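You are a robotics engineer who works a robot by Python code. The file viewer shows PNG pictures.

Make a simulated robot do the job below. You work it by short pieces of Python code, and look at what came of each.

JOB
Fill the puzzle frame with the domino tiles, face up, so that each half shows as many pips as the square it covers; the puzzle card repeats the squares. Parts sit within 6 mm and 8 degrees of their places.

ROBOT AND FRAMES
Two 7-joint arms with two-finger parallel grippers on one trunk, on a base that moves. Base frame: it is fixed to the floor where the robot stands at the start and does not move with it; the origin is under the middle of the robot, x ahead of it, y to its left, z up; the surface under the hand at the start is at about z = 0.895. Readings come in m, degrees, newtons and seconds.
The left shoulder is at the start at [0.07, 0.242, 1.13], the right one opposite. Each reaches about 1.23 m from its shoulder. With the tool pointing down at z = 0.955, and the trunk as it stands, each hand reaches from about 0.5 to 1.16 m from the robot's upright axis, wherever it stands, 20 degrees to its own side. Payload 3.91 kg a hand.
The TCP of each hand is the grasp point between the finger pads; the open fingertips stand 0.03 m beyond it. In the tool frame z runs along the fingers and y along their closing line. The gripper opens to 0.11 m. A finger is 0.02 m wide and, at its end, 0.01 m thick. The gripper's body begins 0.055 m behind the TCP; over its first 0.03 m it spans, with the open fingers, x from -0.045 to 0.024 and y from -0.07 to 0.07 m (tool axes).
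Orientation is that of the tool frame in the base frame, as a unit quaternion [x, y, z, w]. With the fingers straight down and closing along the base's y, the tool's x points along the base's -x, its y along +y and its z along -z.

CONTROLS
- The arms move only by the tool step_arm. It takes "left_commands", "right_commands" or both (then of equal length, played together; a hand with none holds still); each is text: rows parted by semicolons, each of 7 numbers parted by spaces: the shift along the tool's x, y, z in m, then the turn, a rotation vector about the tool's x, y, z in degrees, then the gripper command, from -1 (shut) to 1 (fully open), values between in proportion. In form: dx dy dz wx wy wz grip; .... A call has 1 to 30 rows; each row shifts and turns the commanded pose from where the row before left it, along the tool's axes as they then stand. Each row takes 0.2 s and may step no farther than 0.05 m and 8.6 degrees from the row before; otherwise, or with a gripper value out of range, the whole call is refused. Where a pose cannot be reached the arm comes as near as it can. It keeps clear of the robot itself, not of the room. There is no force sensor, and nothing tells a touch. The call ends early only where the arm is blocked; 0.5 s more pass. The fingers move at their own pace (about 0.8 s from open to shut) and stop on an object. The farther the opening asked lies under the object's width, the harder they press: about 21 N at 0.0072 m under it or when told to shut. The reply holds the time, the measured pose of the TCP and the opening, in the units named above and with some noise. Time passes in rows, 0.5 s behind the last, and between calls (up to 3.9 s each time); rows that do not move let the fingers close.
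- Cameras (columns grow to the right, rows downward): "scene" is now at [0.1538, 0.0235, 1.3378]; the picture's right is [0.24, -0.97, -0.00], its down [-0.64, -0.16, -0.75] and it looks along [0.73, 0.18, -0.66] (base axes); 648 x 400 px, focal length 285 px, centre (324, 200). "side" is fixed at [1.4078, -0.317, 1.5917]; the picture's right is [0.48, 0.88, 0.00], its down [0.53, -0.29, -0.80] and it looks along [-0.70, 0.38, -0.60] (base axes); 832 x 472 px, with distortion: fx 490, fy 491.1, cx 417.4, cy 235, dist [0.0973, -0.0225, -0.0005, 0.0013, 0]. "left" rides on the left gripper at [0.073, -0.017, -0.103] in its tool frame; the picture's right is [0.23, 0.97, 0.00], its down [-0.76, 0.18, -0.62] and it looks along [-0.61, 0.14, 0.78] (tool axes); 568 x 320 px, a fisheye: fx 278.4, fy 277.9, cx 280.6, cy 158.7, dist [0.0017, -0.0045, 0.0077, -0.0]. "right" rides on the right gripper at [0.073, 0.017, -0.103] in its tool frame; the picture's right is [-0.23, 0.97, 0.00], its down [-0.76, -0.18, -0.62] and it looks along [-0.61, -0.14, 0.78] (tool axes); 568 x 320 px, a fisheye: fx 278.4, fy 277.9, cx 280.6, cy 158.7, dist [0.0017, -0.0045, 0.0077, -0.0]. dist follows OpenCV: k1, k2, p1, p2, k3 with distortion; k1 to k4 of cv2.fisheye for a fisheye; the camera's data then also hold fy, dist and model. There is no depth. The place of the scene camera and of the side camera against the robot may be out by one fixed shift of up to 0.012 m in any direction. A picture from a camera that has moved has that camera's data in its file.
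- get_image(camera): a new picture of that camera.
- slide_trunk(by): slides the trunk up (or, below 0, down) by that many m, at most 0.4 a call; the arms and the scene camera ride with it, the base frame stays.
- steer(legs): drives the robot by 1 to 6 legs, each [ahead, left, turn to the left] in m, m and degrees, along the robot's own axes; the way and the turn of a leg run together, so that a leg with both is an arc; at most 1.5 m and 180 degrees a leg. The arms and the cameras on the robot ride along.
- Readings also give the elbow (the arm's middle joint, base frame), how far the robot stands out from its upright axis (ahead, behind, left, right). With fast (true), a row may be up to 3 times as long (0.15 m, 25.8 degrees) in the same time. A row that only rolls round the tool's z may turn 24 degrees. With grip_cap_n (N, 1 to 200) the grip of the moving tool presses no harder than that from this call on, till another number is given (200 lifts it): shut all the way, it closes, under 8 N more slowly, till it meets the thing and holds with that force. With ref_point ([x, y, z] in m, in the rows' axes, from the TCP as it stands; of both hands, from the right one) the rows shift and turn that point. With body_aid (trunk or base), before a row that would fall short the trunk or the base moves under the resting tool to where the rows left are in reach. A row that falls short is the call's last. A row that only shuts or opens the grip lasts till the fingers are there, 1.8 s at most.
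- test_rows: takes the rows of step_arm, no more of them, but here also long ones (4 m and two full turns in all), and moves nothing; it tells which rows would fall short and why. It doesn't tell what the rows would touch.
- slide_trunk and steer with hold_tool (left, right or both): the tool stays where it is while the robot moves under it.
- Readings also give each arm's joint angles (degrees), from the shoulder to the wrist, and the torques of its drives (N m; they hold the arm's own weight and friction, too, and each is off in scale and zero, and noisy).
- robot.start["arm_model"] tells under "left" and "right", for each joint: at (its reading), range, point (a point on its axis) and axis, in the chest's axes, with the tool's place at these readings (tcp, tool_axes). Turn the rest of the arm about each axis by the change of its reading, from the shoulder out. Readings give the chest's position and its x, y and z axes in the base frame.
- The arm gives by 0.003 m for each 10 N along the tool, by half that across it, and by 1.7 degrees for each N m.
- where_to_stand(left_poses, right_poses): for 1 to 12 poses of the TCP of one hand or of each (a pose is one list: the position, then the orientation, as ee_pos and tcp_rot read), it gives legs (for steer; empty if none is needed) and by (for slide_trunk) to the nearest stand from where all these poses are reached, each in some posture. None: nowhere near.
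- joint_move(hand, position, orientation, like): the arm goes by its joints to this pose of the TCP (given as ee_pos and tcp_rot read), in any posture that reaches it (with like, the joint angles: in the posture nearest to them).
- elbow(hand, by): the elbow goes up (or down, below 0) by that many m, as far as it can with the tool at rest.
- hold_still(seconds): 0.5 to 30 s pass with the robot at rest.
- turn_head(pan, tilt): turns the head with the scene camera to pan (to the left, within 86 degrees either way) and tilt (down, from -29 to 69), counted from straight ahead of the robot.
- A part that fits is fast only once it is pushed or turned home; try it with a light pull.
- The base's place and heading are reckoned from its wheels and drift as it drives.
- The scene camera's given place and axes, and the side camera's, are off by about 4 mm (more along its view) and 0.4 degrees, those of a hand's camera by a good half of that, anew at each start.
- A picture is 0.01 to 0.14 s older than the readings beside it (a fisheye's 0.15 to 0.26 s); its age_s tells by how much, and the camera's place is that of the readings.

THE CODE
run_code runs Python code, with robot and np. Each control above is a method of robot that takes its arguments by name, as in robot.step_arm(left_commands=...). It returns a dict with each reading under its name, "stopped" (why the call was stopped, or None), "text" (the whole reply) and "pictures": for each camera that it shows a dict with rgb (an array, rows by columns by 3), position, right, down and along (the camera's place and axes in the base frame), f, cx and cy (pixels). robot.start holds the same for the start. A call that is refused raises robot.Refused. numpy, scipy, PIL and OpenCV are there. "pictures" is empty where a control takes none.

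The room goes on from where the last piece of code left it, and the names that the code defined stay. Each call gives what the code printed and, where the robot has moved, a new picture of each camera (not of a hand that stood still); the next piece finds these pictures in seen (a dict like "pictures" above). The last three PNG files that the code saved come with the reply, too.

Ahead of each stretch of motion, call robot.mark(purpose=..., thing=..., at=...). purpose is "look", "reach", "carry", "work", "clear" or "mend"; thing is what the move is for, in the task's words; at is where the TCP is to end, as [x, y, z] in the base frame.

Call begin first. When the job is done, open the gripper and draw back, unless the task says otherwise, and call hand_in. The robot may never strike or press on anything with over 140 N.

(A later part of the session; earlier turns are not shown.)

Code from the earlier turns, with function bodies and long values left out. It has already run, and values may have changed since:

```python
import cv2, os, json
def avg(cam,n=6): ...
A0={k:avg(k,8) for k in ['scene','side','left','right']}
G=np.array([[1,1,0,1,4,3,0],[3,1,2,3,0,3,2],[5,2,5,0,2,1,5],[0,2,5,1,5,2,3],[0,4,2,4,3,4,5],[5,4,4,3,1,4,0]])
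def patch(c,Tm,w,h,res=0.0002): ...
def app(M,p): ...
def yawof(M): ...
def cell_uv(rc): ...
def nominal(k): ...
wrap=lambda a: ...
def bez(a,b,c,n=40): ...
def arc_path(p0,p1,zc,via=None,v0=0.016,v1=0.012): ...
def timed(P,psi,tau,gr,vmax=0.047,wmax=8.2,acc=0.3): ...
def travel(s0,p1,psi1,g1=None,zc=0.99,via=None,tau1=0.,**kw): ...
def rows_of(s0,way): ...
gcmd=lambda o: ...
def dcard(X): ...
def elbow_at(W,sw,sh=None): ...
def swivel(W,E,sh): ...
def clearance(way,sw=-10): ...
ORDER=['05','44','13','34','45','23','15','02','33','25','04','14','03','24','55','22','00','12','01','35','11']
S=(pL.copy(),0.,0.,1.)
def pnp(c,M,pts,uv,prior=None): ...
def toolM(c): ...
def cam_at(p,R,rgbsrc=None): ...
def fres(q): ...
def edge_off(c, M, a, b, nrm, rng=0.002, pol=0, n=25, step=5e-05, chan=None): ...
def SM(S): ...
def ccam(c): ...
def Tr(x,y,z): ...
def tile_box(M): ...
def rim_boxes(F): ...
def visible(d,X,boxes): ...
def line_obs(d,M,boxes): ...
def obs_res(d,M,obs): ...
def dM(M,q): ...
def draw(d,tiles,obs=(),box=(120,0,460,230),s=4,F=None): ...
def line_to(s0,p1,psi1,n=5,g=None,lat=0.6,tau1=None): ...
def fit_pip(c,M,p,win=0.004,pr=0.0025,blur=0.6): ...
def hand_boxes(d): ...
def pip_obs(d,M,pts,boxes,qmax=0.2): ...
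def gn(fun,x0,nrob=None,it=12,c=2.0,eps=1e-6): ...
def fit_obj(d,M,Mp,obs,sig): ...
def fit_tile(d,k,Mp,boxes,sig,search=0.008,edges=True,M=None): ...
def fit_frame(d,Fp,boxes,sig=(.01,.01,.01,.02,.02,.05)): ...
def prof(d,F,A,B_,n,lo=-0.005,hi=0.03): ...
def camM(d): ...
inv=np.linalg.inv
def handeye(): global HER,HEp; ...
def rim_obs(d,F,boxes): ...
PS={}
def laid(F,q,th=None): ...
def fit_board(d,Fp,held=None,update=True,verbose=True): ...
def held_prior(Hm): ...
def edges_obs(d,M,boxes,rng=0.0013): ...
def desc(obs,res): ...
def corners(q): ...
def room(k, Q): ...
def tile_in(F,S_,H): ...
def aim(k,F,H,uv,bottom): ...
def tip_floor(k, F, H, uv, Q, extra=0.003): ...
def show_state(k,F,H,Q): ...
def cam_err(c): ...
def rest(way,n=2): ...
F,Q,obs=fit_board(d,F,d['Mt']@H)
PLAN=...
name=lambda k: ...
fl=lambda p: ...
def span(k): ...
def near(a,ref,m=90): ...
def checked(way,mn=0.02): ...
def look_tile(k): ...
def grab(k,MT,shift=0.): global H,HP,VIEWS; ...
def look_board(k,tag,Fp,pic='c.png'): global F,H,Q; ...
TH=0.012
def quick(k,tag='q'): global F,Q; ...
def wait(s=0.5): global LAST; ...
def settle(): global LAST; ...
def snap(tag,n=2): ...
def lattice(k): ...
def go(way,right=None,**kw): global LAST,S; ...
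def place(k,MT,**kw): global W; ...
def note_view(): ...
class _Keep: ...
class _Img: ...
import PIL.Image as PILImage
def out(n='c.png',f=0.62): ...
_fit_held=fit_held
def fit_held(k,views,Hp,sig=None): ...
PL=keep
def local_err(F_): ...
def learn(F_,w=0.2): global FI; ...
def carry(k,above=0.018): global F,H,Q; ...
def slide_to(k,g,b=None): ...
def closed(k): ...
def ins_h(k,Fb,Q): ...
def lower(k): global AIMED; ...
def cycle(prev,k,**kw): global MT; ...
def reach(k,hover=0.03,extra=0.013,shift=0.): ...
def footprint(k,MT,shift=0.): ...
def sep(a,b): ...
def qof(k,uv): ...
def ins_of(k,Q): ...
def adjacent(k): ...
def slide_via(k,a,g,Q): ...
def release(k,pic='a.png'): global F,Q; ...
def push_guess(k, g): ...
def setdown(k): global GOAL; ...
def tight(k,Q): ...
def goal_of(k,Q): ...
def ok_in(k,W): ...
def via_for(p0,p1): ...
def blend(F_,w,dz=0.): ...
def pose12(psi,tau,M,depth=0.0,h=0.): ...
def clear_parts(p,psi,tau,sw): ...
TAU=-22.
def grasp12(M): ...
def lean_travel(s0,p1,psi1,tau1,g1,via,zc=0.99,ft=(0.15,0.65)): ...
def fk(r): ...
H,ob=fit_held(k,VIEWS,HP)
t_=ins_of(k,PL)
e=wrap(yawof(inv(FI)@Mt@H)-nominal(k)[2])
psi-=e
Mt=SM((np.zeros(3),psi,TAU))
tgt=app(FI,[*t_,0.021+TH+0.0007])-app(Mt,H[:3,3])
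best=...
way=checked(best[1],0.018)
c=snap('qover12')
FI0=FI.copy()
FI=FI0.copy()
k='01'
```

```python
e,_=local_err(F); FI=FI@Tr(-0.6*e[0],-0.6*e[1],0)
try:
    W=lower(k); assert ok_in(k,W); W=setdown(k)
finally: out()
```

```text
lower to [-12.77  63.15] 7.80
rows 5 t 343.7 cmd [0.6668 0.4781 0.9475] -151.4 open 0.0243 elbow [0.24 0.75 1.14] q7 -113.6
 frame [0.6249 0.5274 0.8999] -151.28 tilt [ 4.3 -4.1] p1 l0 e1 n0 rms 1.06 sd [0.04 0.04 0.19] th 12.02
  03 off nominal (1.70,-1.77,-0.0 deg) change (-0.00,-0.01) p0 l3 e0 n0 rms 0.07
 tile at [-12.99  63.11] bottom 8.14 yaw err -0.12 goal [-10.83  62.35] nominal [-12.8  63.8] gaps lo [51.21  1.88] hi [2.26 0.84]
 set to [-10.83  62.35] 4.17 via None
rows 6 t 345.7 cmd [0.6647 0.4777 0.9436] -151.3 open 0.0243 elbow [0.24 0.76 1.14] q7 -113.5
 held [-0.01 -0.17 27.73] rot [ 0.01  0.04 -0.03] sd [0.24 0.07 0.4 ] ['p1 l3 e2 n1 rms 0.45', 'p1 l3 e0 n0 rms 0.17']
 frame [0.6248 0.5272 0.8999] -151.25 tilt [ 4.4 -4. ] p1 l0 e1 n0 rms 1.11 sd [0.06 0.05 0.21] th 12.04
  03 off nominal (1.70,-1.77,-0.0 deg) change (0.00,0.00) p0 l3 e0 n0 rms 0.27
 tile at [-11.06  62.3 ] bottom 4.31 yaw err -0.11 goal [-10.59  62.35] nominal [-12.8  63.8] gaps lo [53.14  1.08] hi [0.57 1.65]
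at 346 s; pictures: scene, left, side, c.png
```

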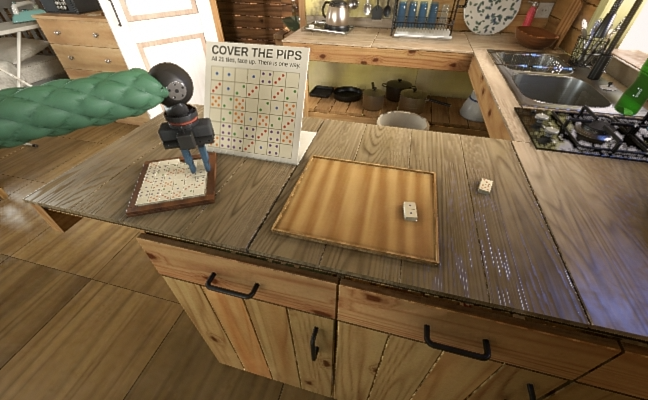

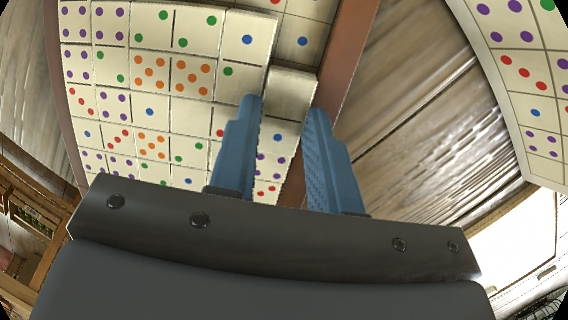

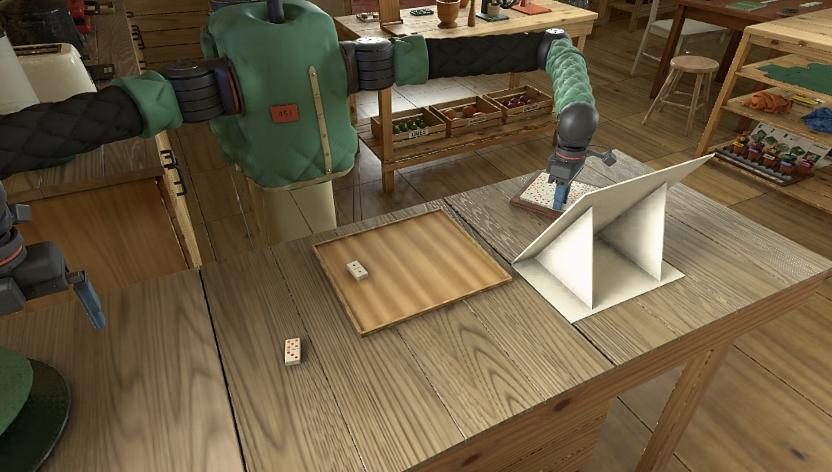

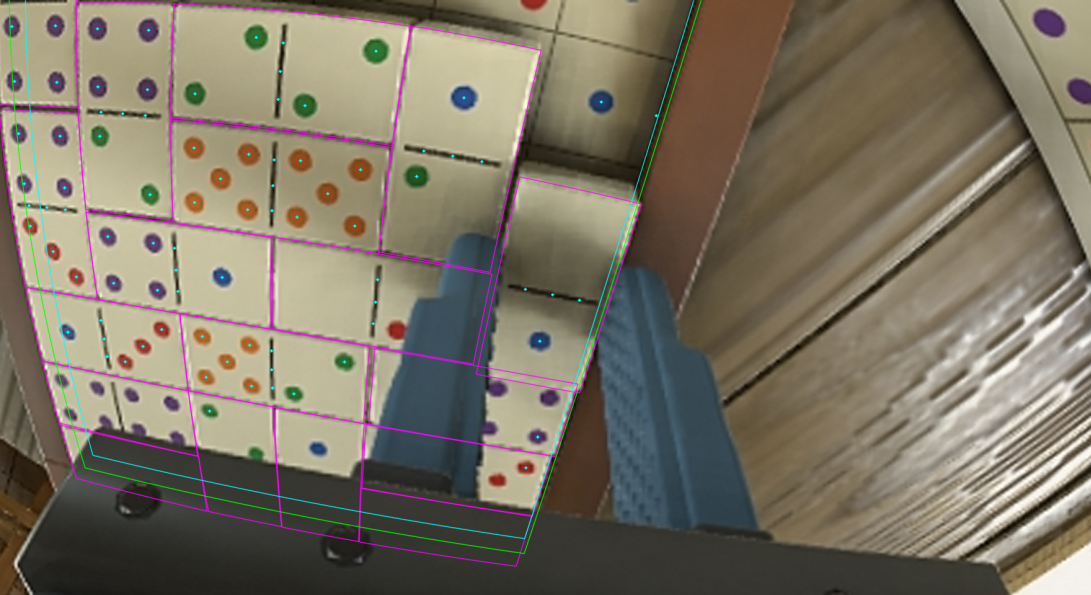

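```python
k='35'
try: cycle('01',k)
finally: out()
```

```text
rows 2 t 347.0 cmd [0.6647 0.4777 0.9436] -151.3 open 0.0324 elbow [0.24 0.76 1.14] q7 -113.5
 frame [0.6248 0.5274 0.8992] -151.27 tilt [ 3.3 -4.2] p1 l0 e1 n0 rms 1.18 sd [0.05 0.04 0.2 ] th 11.99
  04 off nominal (1.46,-1.27,-0.1 deg) change (-0.11,0.03) p4 l0 e0 n0 rms 0.60
  12 off nominal (2.01,-2.44,-0.2 deg) change (0.02,-0.07) p2 l3 e0 n0 rms 0.13
  01 off nominal (2.19,-1.36,-0.2 deg) change (0.49,0.09) p1 l3 e0 n2 rms 0.35
  01 gaps lo [53.64  1.16] hi [0.03 1.56] free fit: top 12.1 (sd 1.6) tilt 0.3
rows 21 t 352.2 cmd [ 0.7875 -0.2406  0.9655] -107.6 open 0.0631 elbow [0.61 0.23 1.17] q7 -32.1
 tile 35 [ 0.7905 -0.2373  0.9049] 162.8 vs plan [ 3.   3.2 -0.6] 0.4 p8 l3 e8 n4 rms 0.50 sd [0.03 0.09 0.2 ]
rows 6 t 356.0 cmd [ 0.7905 -0.2373  0.9322] -107.2 open 0.0494 elbow [0.61 0.24 1.15] q7 -32.1
 held [-1.62 -0.11 28.06] rot [-0.26  0.03 -0.24] sd [0.02 0.08 0.14] ['p8 l3 e4 n3 rms 0.58']
rows 23 t 361.6 cmd [0.7055 0.542  0.9587] -151.2 open 0.0494 elbow [0.25 0.76 1.14] q7 -121.8
 frame [0.6251 0.5282 0.9001] -151.47 tilt [-2.6 -0.6]  sd [0.16 0.09 0.25] th 12.00
  00 off nominal (0.19,-1.24,0.5 deg) change (0.12,-0.13) p0 l3 e0 n4 rms 0.23
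  01 off nominal (2.17,-1.26,0.1 deg) change (-0.01,0.10) p0 l3 e0 n3 rms 0.14
 tile at [-75.67  26.11] bottom 18.30 yaw err 0.02 goal [-75.1   23.47] nominal [-76.5  25.5] gaps lo [1.03 2.75] hi [ 1.89 25.34]
 lower to [-75.68  25.27] 7.80
rows 5 t 363.2 cmd [0.7053 0.5423 0.9477] -151.2 open 0.0494 elbow [0.24 0.76 1.14] q7 -121.8
 frame [0.6258 0.5278 0.8997] -151.47 tilt [-3.6 -0.8]  sd [0.15 0.09 0.24] th 12.00
  00 off nominal (0.11,-1.15,0.7 deg) change (-0.08,0.09) p0 l3 e0 n4 rms 0.11
  01 off nominal (2.24,-1.26,0.1 deg) change (0.07,0.00) p0 l0 e0 n1 rms 0.08
 tile at [-75.25  25.11] bottom 7.70 yaw err -0.01 goal [-75.1  23.6] nominal [-76.5  25.5] gaps lo [1.45 1.61] hi [ 1.44 26.34]
 set to [-75.1  23.6] 3.80 via None
rows 6 t 365.0 cmd [0.7044 0.5435 0.9438] -151.2 open 0.0494 elbow [0.24 0.76 1.14] q7 -121.9
 held [-1.62 -0.11 28.1 ] rot [-0.18 -0.01 -0.25] sd [0.02 0.06 0.11] ['p8 l3 e4 n3 rms 0.64', 'p8 l3 e0 n0 rms 0.58']
 frame [0.6256 0.5278 0.8999] -151.43 tilt [-2.4  0.2]  sd [0.23 0.18 0.28] th 12.00
  00 off nominal (0.36,-1.20,0.1 deg) change (0.25,-0.05) p0 l2 e0 n4 rms 0.58
  01 off nominal (2.24,-1.26,0.1 deg) change (0.01,0.00) p0 l0 e0 n1 rms 0.01
 tile at [-75.15  23.76] bottom 3.68 yaw err -0.02 goal [-75.1   23.43] nominal [-76.5  25.5] gaps lo [1.55 0.43] hi [ 1.29 27.69]
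at 366 s; pictures: scene, left, side, c.png
```

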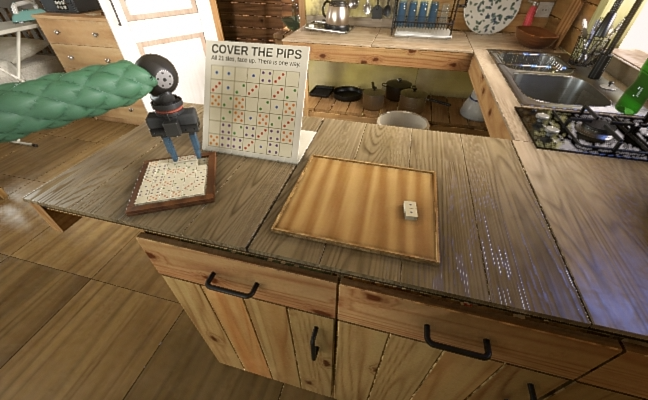

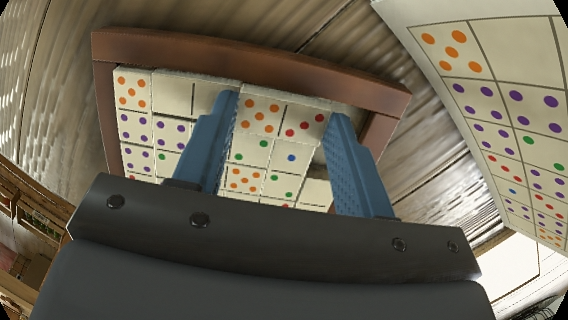

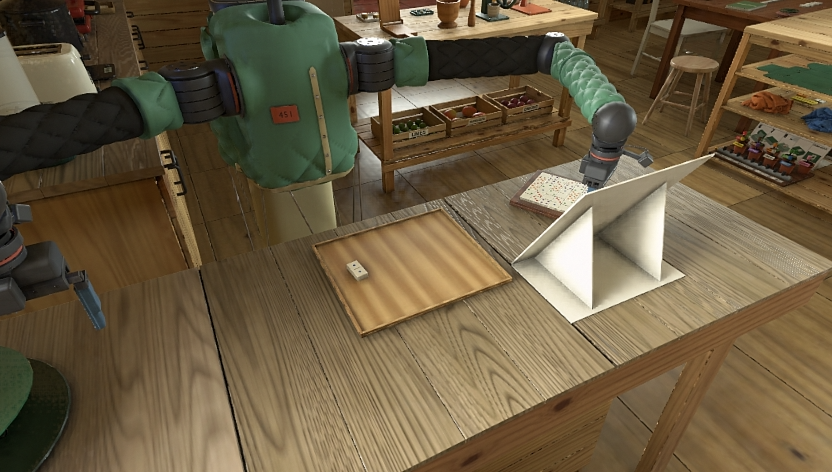

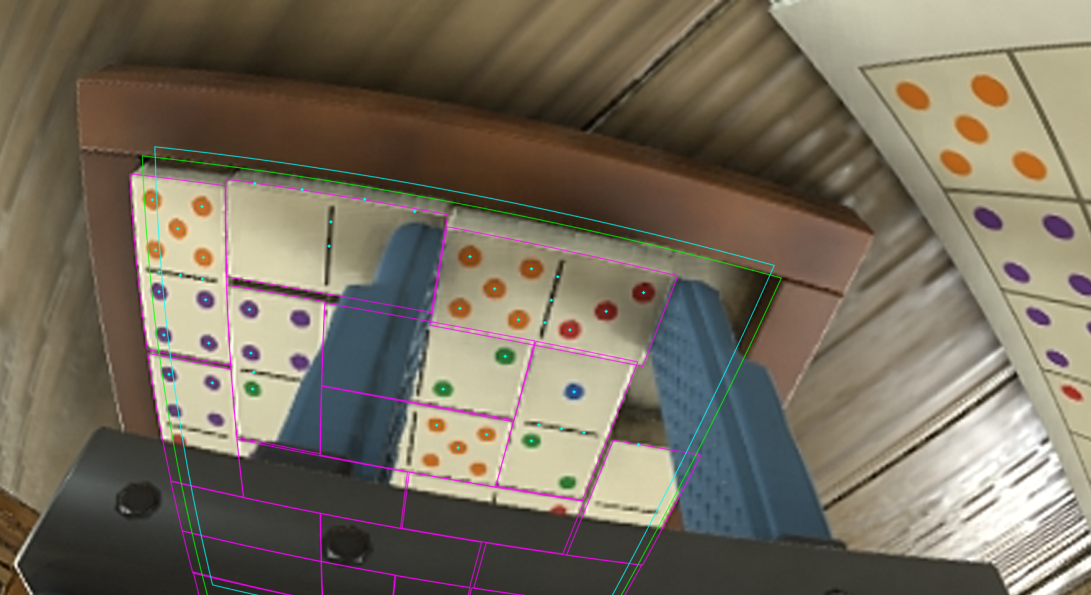

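```python
k='11'
try:
    release('35'); MT=reach(k); grab(k,MT); W=carry(k); print(ins_of(k,Q),room(k,Q))
finally: out('c.png',0.75)
```

```text
rows 2 t 366.5 cmd [0.7044 0.5435 0.9438] -151.2 open 0.0574 elbow [0.24 0.76 1.13] q7 -121.8
 frame [0.6255 0.5276 0.9007] -151.44 tilt [ 3.5 -1.7]  sd [0.18 0.18 0.24] th 12.00
  22 off nominal (2.18,-1.80,0.1 deg) change (-0.12,-0.01) p2 l3 e0 n0 rms 0.52
  00 off nominal (0.22,-1.16,0.5 deg) change (-0.14,0.04) p0 l2 e0 n4 rms 0.13
  12 off nominal (1.95,-2.46,-0.4 deg) change (-0.07,0.02) p2 l3 e0 n0 rms 0.40
  01 off nominal (2.20,-1.26,0.1 deg) change (-0.05,-0.00) p0 l0 e0 n1 rms 0.06
  35 off nominal (1.70,-1.91,0.3 deg) change (0.35,-0.17) p8 l3 e0 n0 rms 0.36
  35 gaps lo [1.9  0.13] hi [ 0.92 27.86] free fit: top 12.0 (sd 0.2) tilt 0.2
rows 19 t 371.9 cmd [ 0.6453 -0.0581  0.9714] -173.7 open 0.0382 elbow [0.57 0.45 1.17] q7 -86.6
 tile 11 [ 0.6482 -0.0585  0.9095] -174.0 vs plan [ 2.9 -0.4 -1.9] -0.3 p2 l3 e6 n2 rms 0.32 sd [0.19 0.06 0.44]
rows 6 t 374.9 cmd [ 0.6482 -0.0585  0.9368] -174.0 open 0.0244 elbow [0.57 0.44 1.15] q7 -86.7
 held [-0.51 -0.   27.  ] rot [-0.04 -0.06 -0.28] sd [0.21 0.06 0.38] ['p2 l3 e2 n2 rms 0.56']
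rows 18 t 379.4 cmd [0.7109 0.5023 0.9577] -151.2 open 0.0244 elbow [0.27 0.75 1.14] q7 -118.1
 frame [0.6257 0.5268 0.8996] -151.05 tilt [-0.8 -2. ]  sd [0.14 0.15 0.23] th 12.00
  22 off nominal (2.20,-1.79,0.1 deg) change (0.01,0.02) p4 l3 e0 n0 rms 0.66
  00 off nominal (0.37,-1.23,0.6 deg) change (0.15,-0.08) p0 l3 e0 n4 rms 0.14
  01 off nominal (2.19,-1.42,-0.2 deg) change (-0.01,-0.16) p1 l2 e0 n0 rms 0.42
  35 off nominal (1.72,-1.91,0.3 deg) change (0.02,0.00) p8 l3 e0 n0 rms 0.49
 tile at [-62.26  62.66] bottom 19.10 yaw err -0.44 goal [-62.4   62.35] nominal [-63.8  63.8] gaps lo [1.94 1.5 ] hi [1.66 1.29]
[-0.0625  0.0631] (array([-0.0642,  0.0612]), array([-0.0606,  0.064 ]))
at 380 s; pictures: scene, left, side, c.png
```

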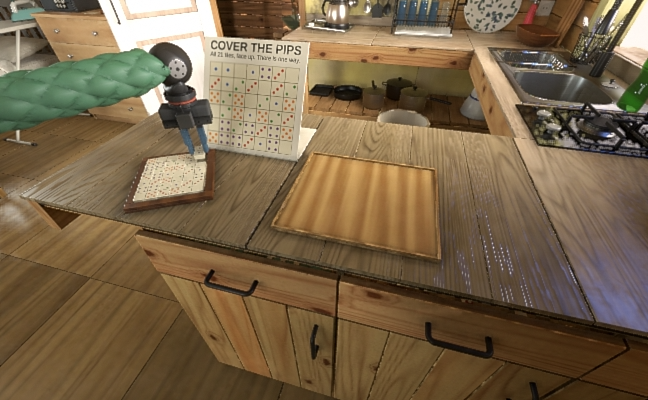

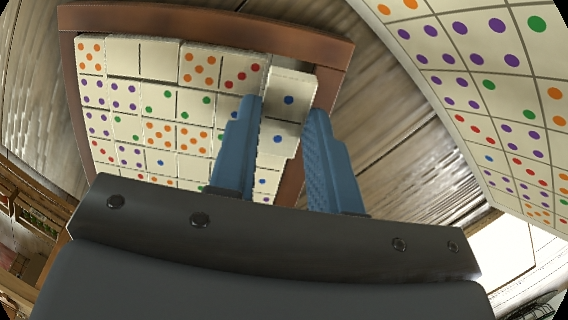

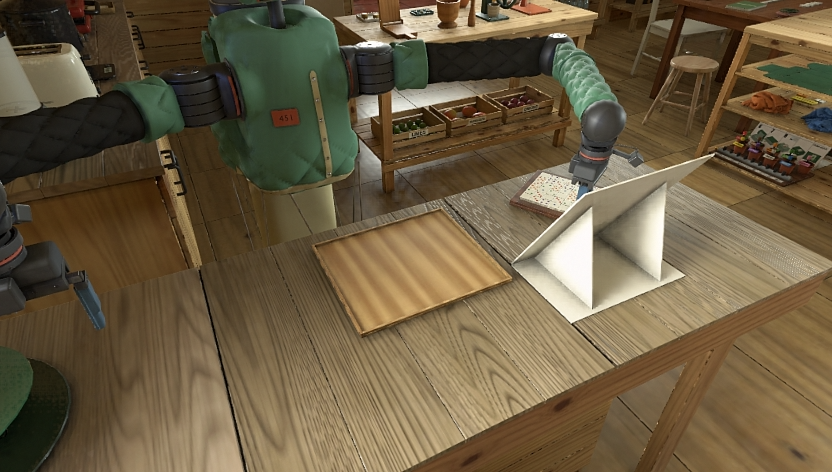

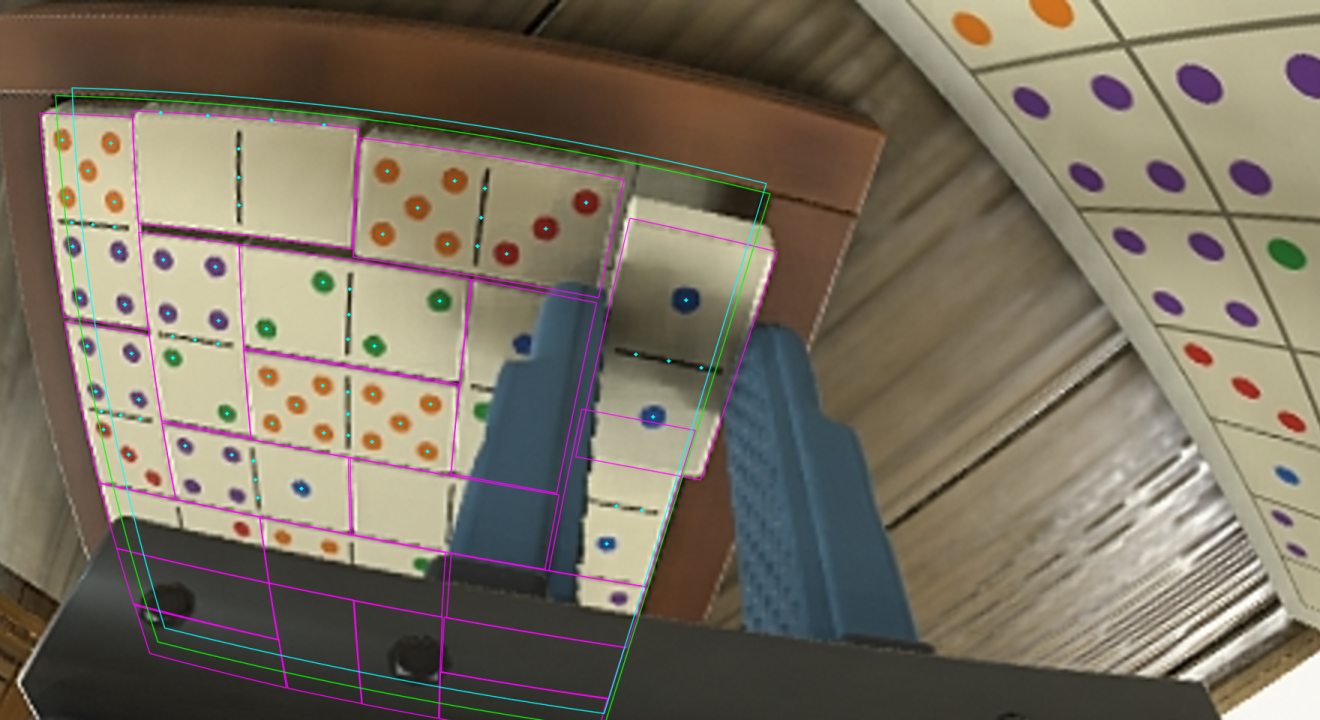

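```python
try:
    W=lower(k); assert ok_in(k,W); W=setdown(k)
finally: out('c.png',0.75)
```

```text
lower to [-62.51  63.06] 7.80
rows 5 t 381.0 cmd [0.711  0.5022 0.9465] -150.9 open 0.0244 elbow [0.27 0.75 1.13] q7 -117.5
 frame [0.6254 0.5277 0.9002] -151.24 tilt [-0.4  1.6]  sd [0.13 0.14 0.23] th 12.00
  00 off nominal (0.38,-1.17,0.6 deg) change (0.01,0.06) p0 l3 e0 n4 rms 0.11
  01 off nominal (2.05,-1.42,-0.2 deg) change (-0.14,0.00) p0 l2 e0 n0 rms 0.02
  35 off nominal (1.73,-1.84,0.3 deg) change (0.00,0.07) p8 l3 e0 n0 rms 0.61
 tile at [-62.34  63.62] bottom 7.20 yaw err -0.02 goal [-62.47  62.35] nominal [-63.8  63.8] gaps lo [1.86 2.4 ] hi [1.6  0.33]
 set to [-62.47  62.35] 4.89 via None
rows 6 t 382.7 cmd [0.7106 0.5033 0.9441] -151.0 open 0.0244 elbow [0.26 0.75 1.13] q7 -117.6
 held [-0.51  0.   27.02] rot [-0.03  0.   -0.32] sd [0.21 0.06 0.37] ['p2 l3 e2 n2 rms 0.58', 'p2 l3 e0 n0 rms 0.38']
 frame [0.6262 0.5279 0.8998] -151.34 tilt [-1.   0.3]  sd [0.14 0.15 0.23] th 12.00
  00 off nominal (0.38,-1.18,0.5 deg) change (0.01,-0.01) p0 l3 e0 n4 rms 0.10
  01 off nominal (2.16,-1.42,0.3 deg) change (0.11,0.00) p0 l2 e0 n0 rms 0.26
  35 off nominal (1.77,-1.90,0.2 deg) change (0.05,-0.06) p8 l3 e0 n0 rms 0.67
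 tile at [-61.77  62.05] bottom 5.19 yaw err 0.00 goal [-62.42  62.35] nominal [-63.8  63.8] gaps lo [2.43 0.91] hi [1.12 1.9 ]
at 383 s; pictures: scene, left, side, c.png
```

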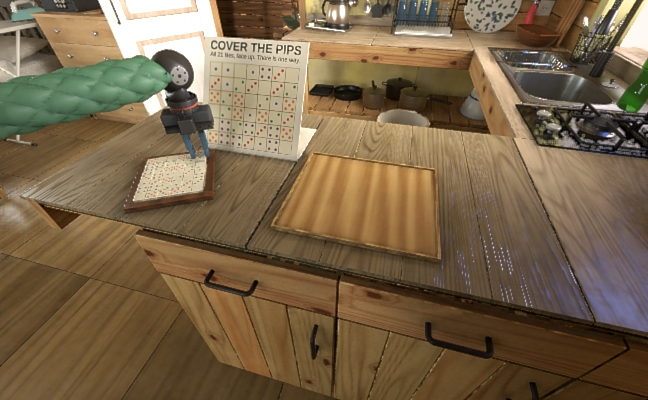

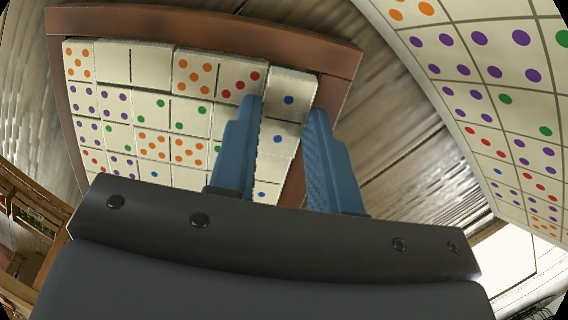

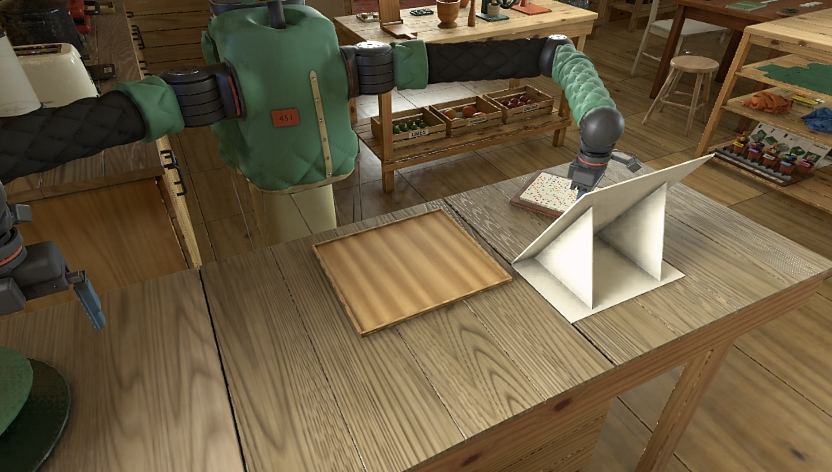

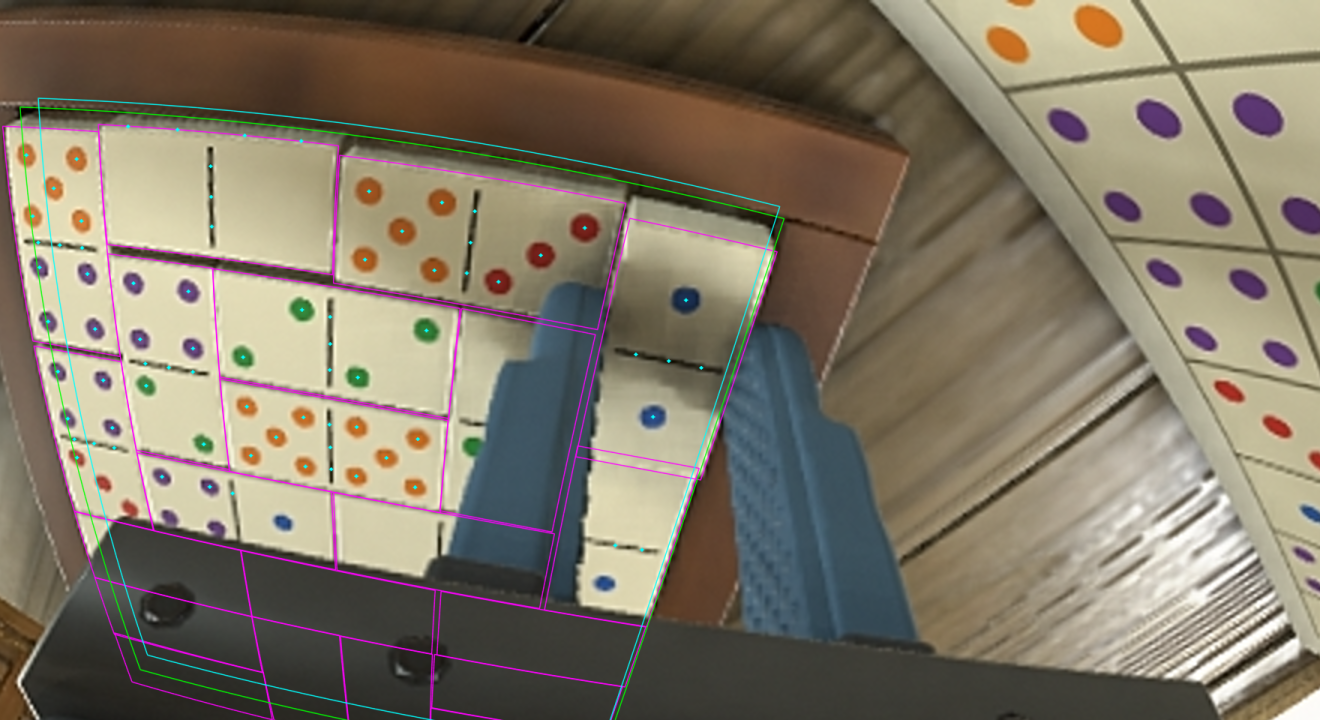

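```python
release('11')
tgt=app(FI,[-0.052,-0.013,0]); tgt[2]=1.06
P=np.vstack([np.linspace(S[0],S[0]+[0,0,.015],10),bez(S[0]+[0,0,.015],np.r_[S[0][:2],1.02],tgt)]); f=np.clip((P[:,2]-S[0][2]-0.015)/0.07,0,1)
way=checked(rest(timed(P,S[1]+0*f,0*f,S[3]+(1-S[3])*f,vmax=0.03),2))
robot.mark(purpose='clear',thing='filled puzzle frame',at=fl(tgt)); go(way)
c=snap('final',4); d=ccam(c)
for j in PS: PS[j]=0.00029
F,Q,obs=fit_board(d,FI)
for j in ORDER:
    M,ob,rs,sd=fit_tile(d,j,laid(F,Q[j]),hand_boxes(d),[.002,.002,.002,.05,.05,.05],search=0,edges=False); Wt=inv(F)@M; nm=nominal(j)
    dy=wrap(np.degrees(Q[j][2])-nm[2]); dy=(dy+90)%180-90 if j[0]==j[1] else dy
    print(j,'off %.1f mm %.1f deg'%(np.linalg.norm(Q[j][:2]-nm[:2])*1000,dy),'top %.1f(%.1f) tilt %.1f'%(Wt[2,3]*1000,sd[2]*1000,np.degrees(np.arccos(Wt[2,2]))),'pips %d/%d'%(sum(o[0]=='p' for o in ob),int(j[0])+int(j[1])))
p=patch(d,F@Tr(0,0,TH),0.23,0.2,0.00022)
for r in range(6):
    for c_ in range(7):
        u,v=cell_uv((r,c_)); cv2.putText(p,str(G[r,c_]),(int((u+.115-.003)/.00022),int((.1-v+.011)/.00022)),0,0.55,(0,0,0),1,cv2.LINE_AA)
PILImage.fromarray(p).save('a.png')
cs=avg('side',3); PILImage.fromarray(np.hstack([cv2.absdiff(cs['rgb'],A0['side']['rgb'])])).save('b.png')
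```

```text
rows 2 t 384.0 cmd [0.7106 0.5033 0.9441] -151.0 open 0.0324 elbow [0.27 0.75 1.14] q7 -117.6
 frame [0.626  0.5281 0.9002] -151.34 tilt [-0.9 -0.2]  sd [0.13 0.14 0.22] th 12.00
  00 off nominal (0.37,-1.23,0.5 deg) change (-0.01,-0.05) p0 l3 e0 n4 rms 0.09
  01 off nominal (2.22,-1.42,0.1 deg) change (0.06,0.00) p0 l3 e0 n0 rms 0.05
  35 off nominal (1.80,-1.89,0.2 deg) change (0.03,0.01) p7 l3 e0 n0 rms 0.55
  11 off nominal (1.73,-1.57,-0.1 deg) change (-0.25,0.13) p2 l3 e0 n2 rms 0.28
  11 gaps lo [2.18 1.03] hi [1.47 1.77] free fit: top 12.1 (sd 1.5) tilt 0.5
rows 11 t 386.8 cmd [0.6651 0.564  1.06  ] -151.0 open 0.1101 elbow [0.21 0.77 1.16] q7 -122.7
 frame [0.6258 0.5275 0.9006] -151.42 tilt [-2.9 -1.8]  sd [0.1  0.07 0.25] th 12.00
05 off 0.8 mm -0.8 deg top 11.4(1.0) tilt 1.0 pips 5/5
44 off 1.2 mm -0.1 deg top 12.3(0.6) tilt 1.0 pips 8/8
13 off 1.6 mm 0.1 deg top 13.0(0.9) tilt 1.1 pips 4/4
34 off 2.1 mm 0.1 deg top 12.8(0.9) tilt 0.4 pips 7/7
45 off 2.0 mm -0.1 deg top 11.8(0.8) tilt 0.5 pips 9/9
23 off 1.6 mm 0.1 deg top 12.6(1.2) tilt 0.6 pips 5/5
15 off 1.8 mm 0.5 deg top 11.6(1.3) tilt 0.8 pips 6/6
02 off 2.3 mm 0.4 deg top 13.0(1.1) tilt 1.5 pips 2/2
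33 off 2.3 mm 0.4 deg top 12.8(0.7) tilt 0.1 pips 6/6
25 off 2.1 mm -0.0 deg top 12.8(0.6) tilt 0.5 pips 7/7
04 off 1.9 mm -0.1 deg top 11.5(1.1) tilt 0.4 pips 4/4
14 off 2.3 mm -0.2 deg top 12.2(0.7) tilt 1.5 pips 5/5
03 off 2.5 mm 0.0 deg top 12.8(1.2) tilt 0.7 pips 3/3
24 off 2.2 mm 0.0 deg top 12.3(0.9) tilt 0.8 pips 6/6
55 off 2.8 mm -0.2 deg top 11.5(0.5) tilt 0.6 pips 10/10
22 off 2.9 mm -0.2 deg top 12.4(0.6) tilt 2.1 pips 4/4
00 off 1.2 mm 0.3 deg top 12.0(2.0) tilt 0.0 pips 0/0
12 off 3.1 mm -0.1 deg top 13.3(1.3) tilt 0.8 pips 3/3
01 off 2.5 mm 0.0 deg top 12.0(1.7) tilt 0.5 pips 1/1
35 off 2.6 mm 0.2 deg top 11.4(0.7) tilt 1.3 pips 8/8
11 off 2.5 mm 0.3 deg top 12.0(1.5) tilt 0.4 pips 2/2
at 387 s; pictures: scene, left, side, a.png, b.png
```

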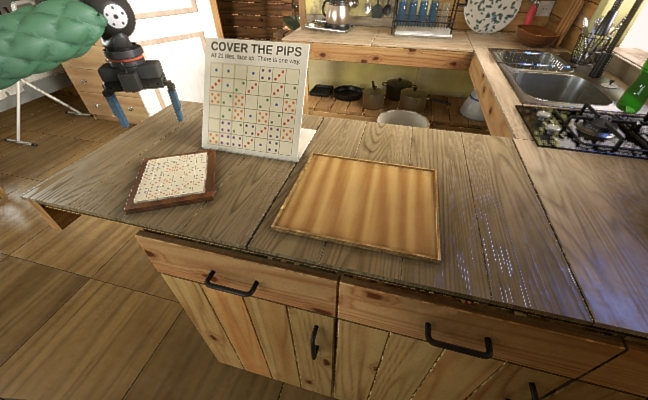

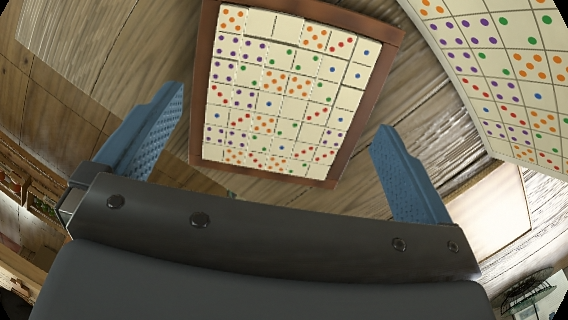

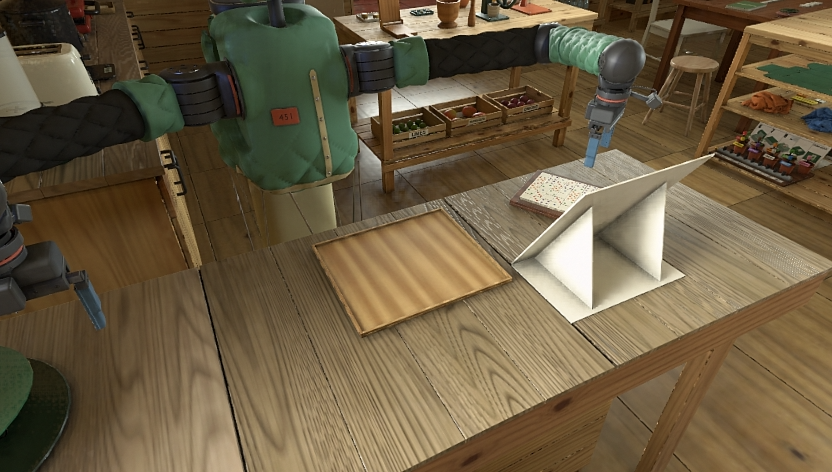

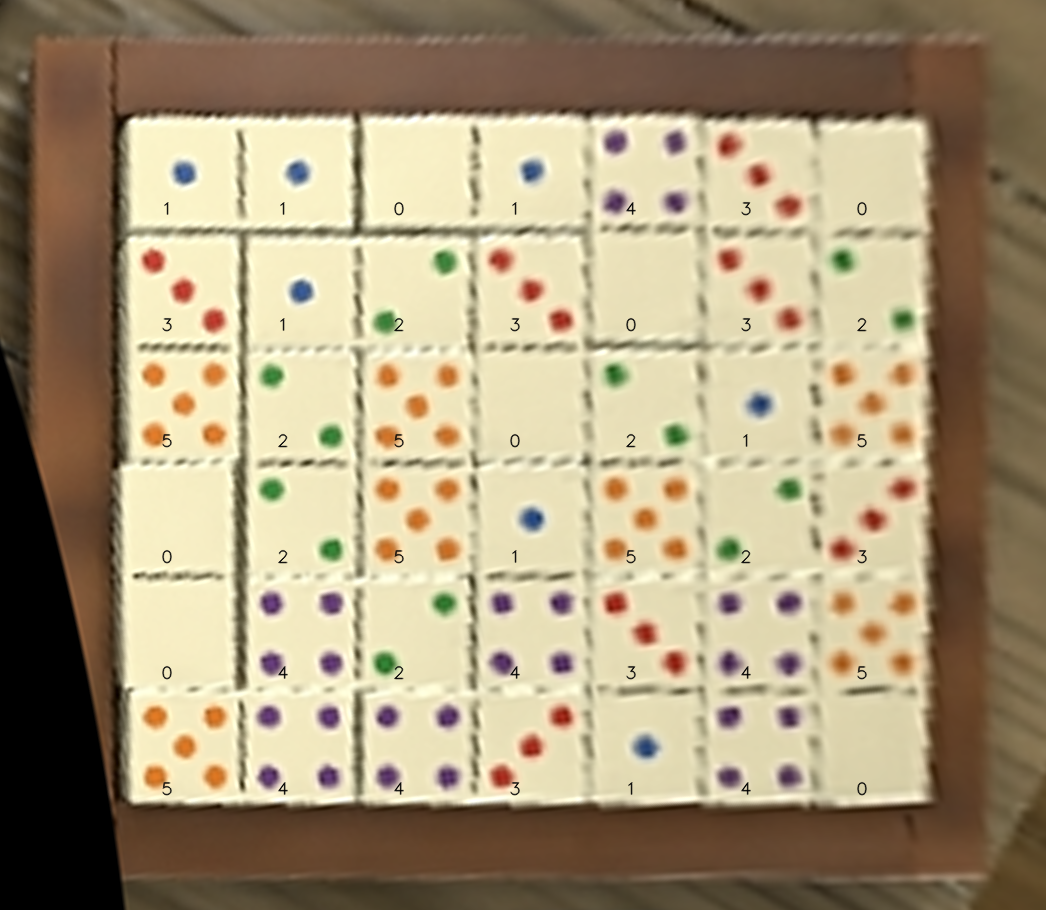

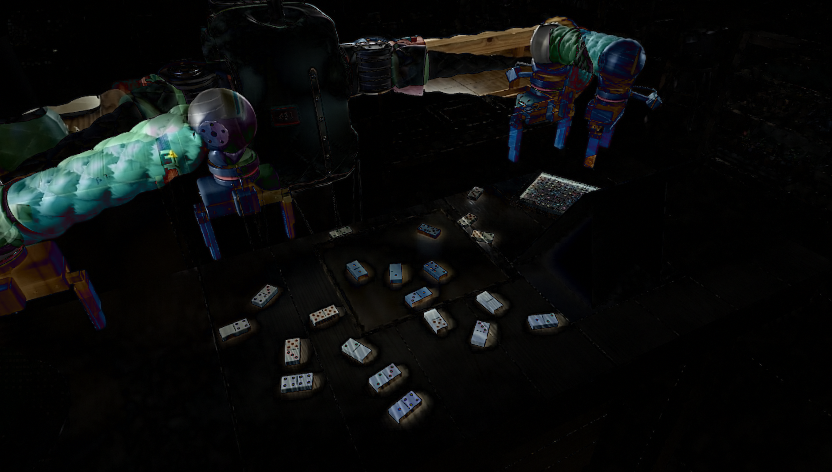

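Request:
hand_in()

```text
Handed in.
```

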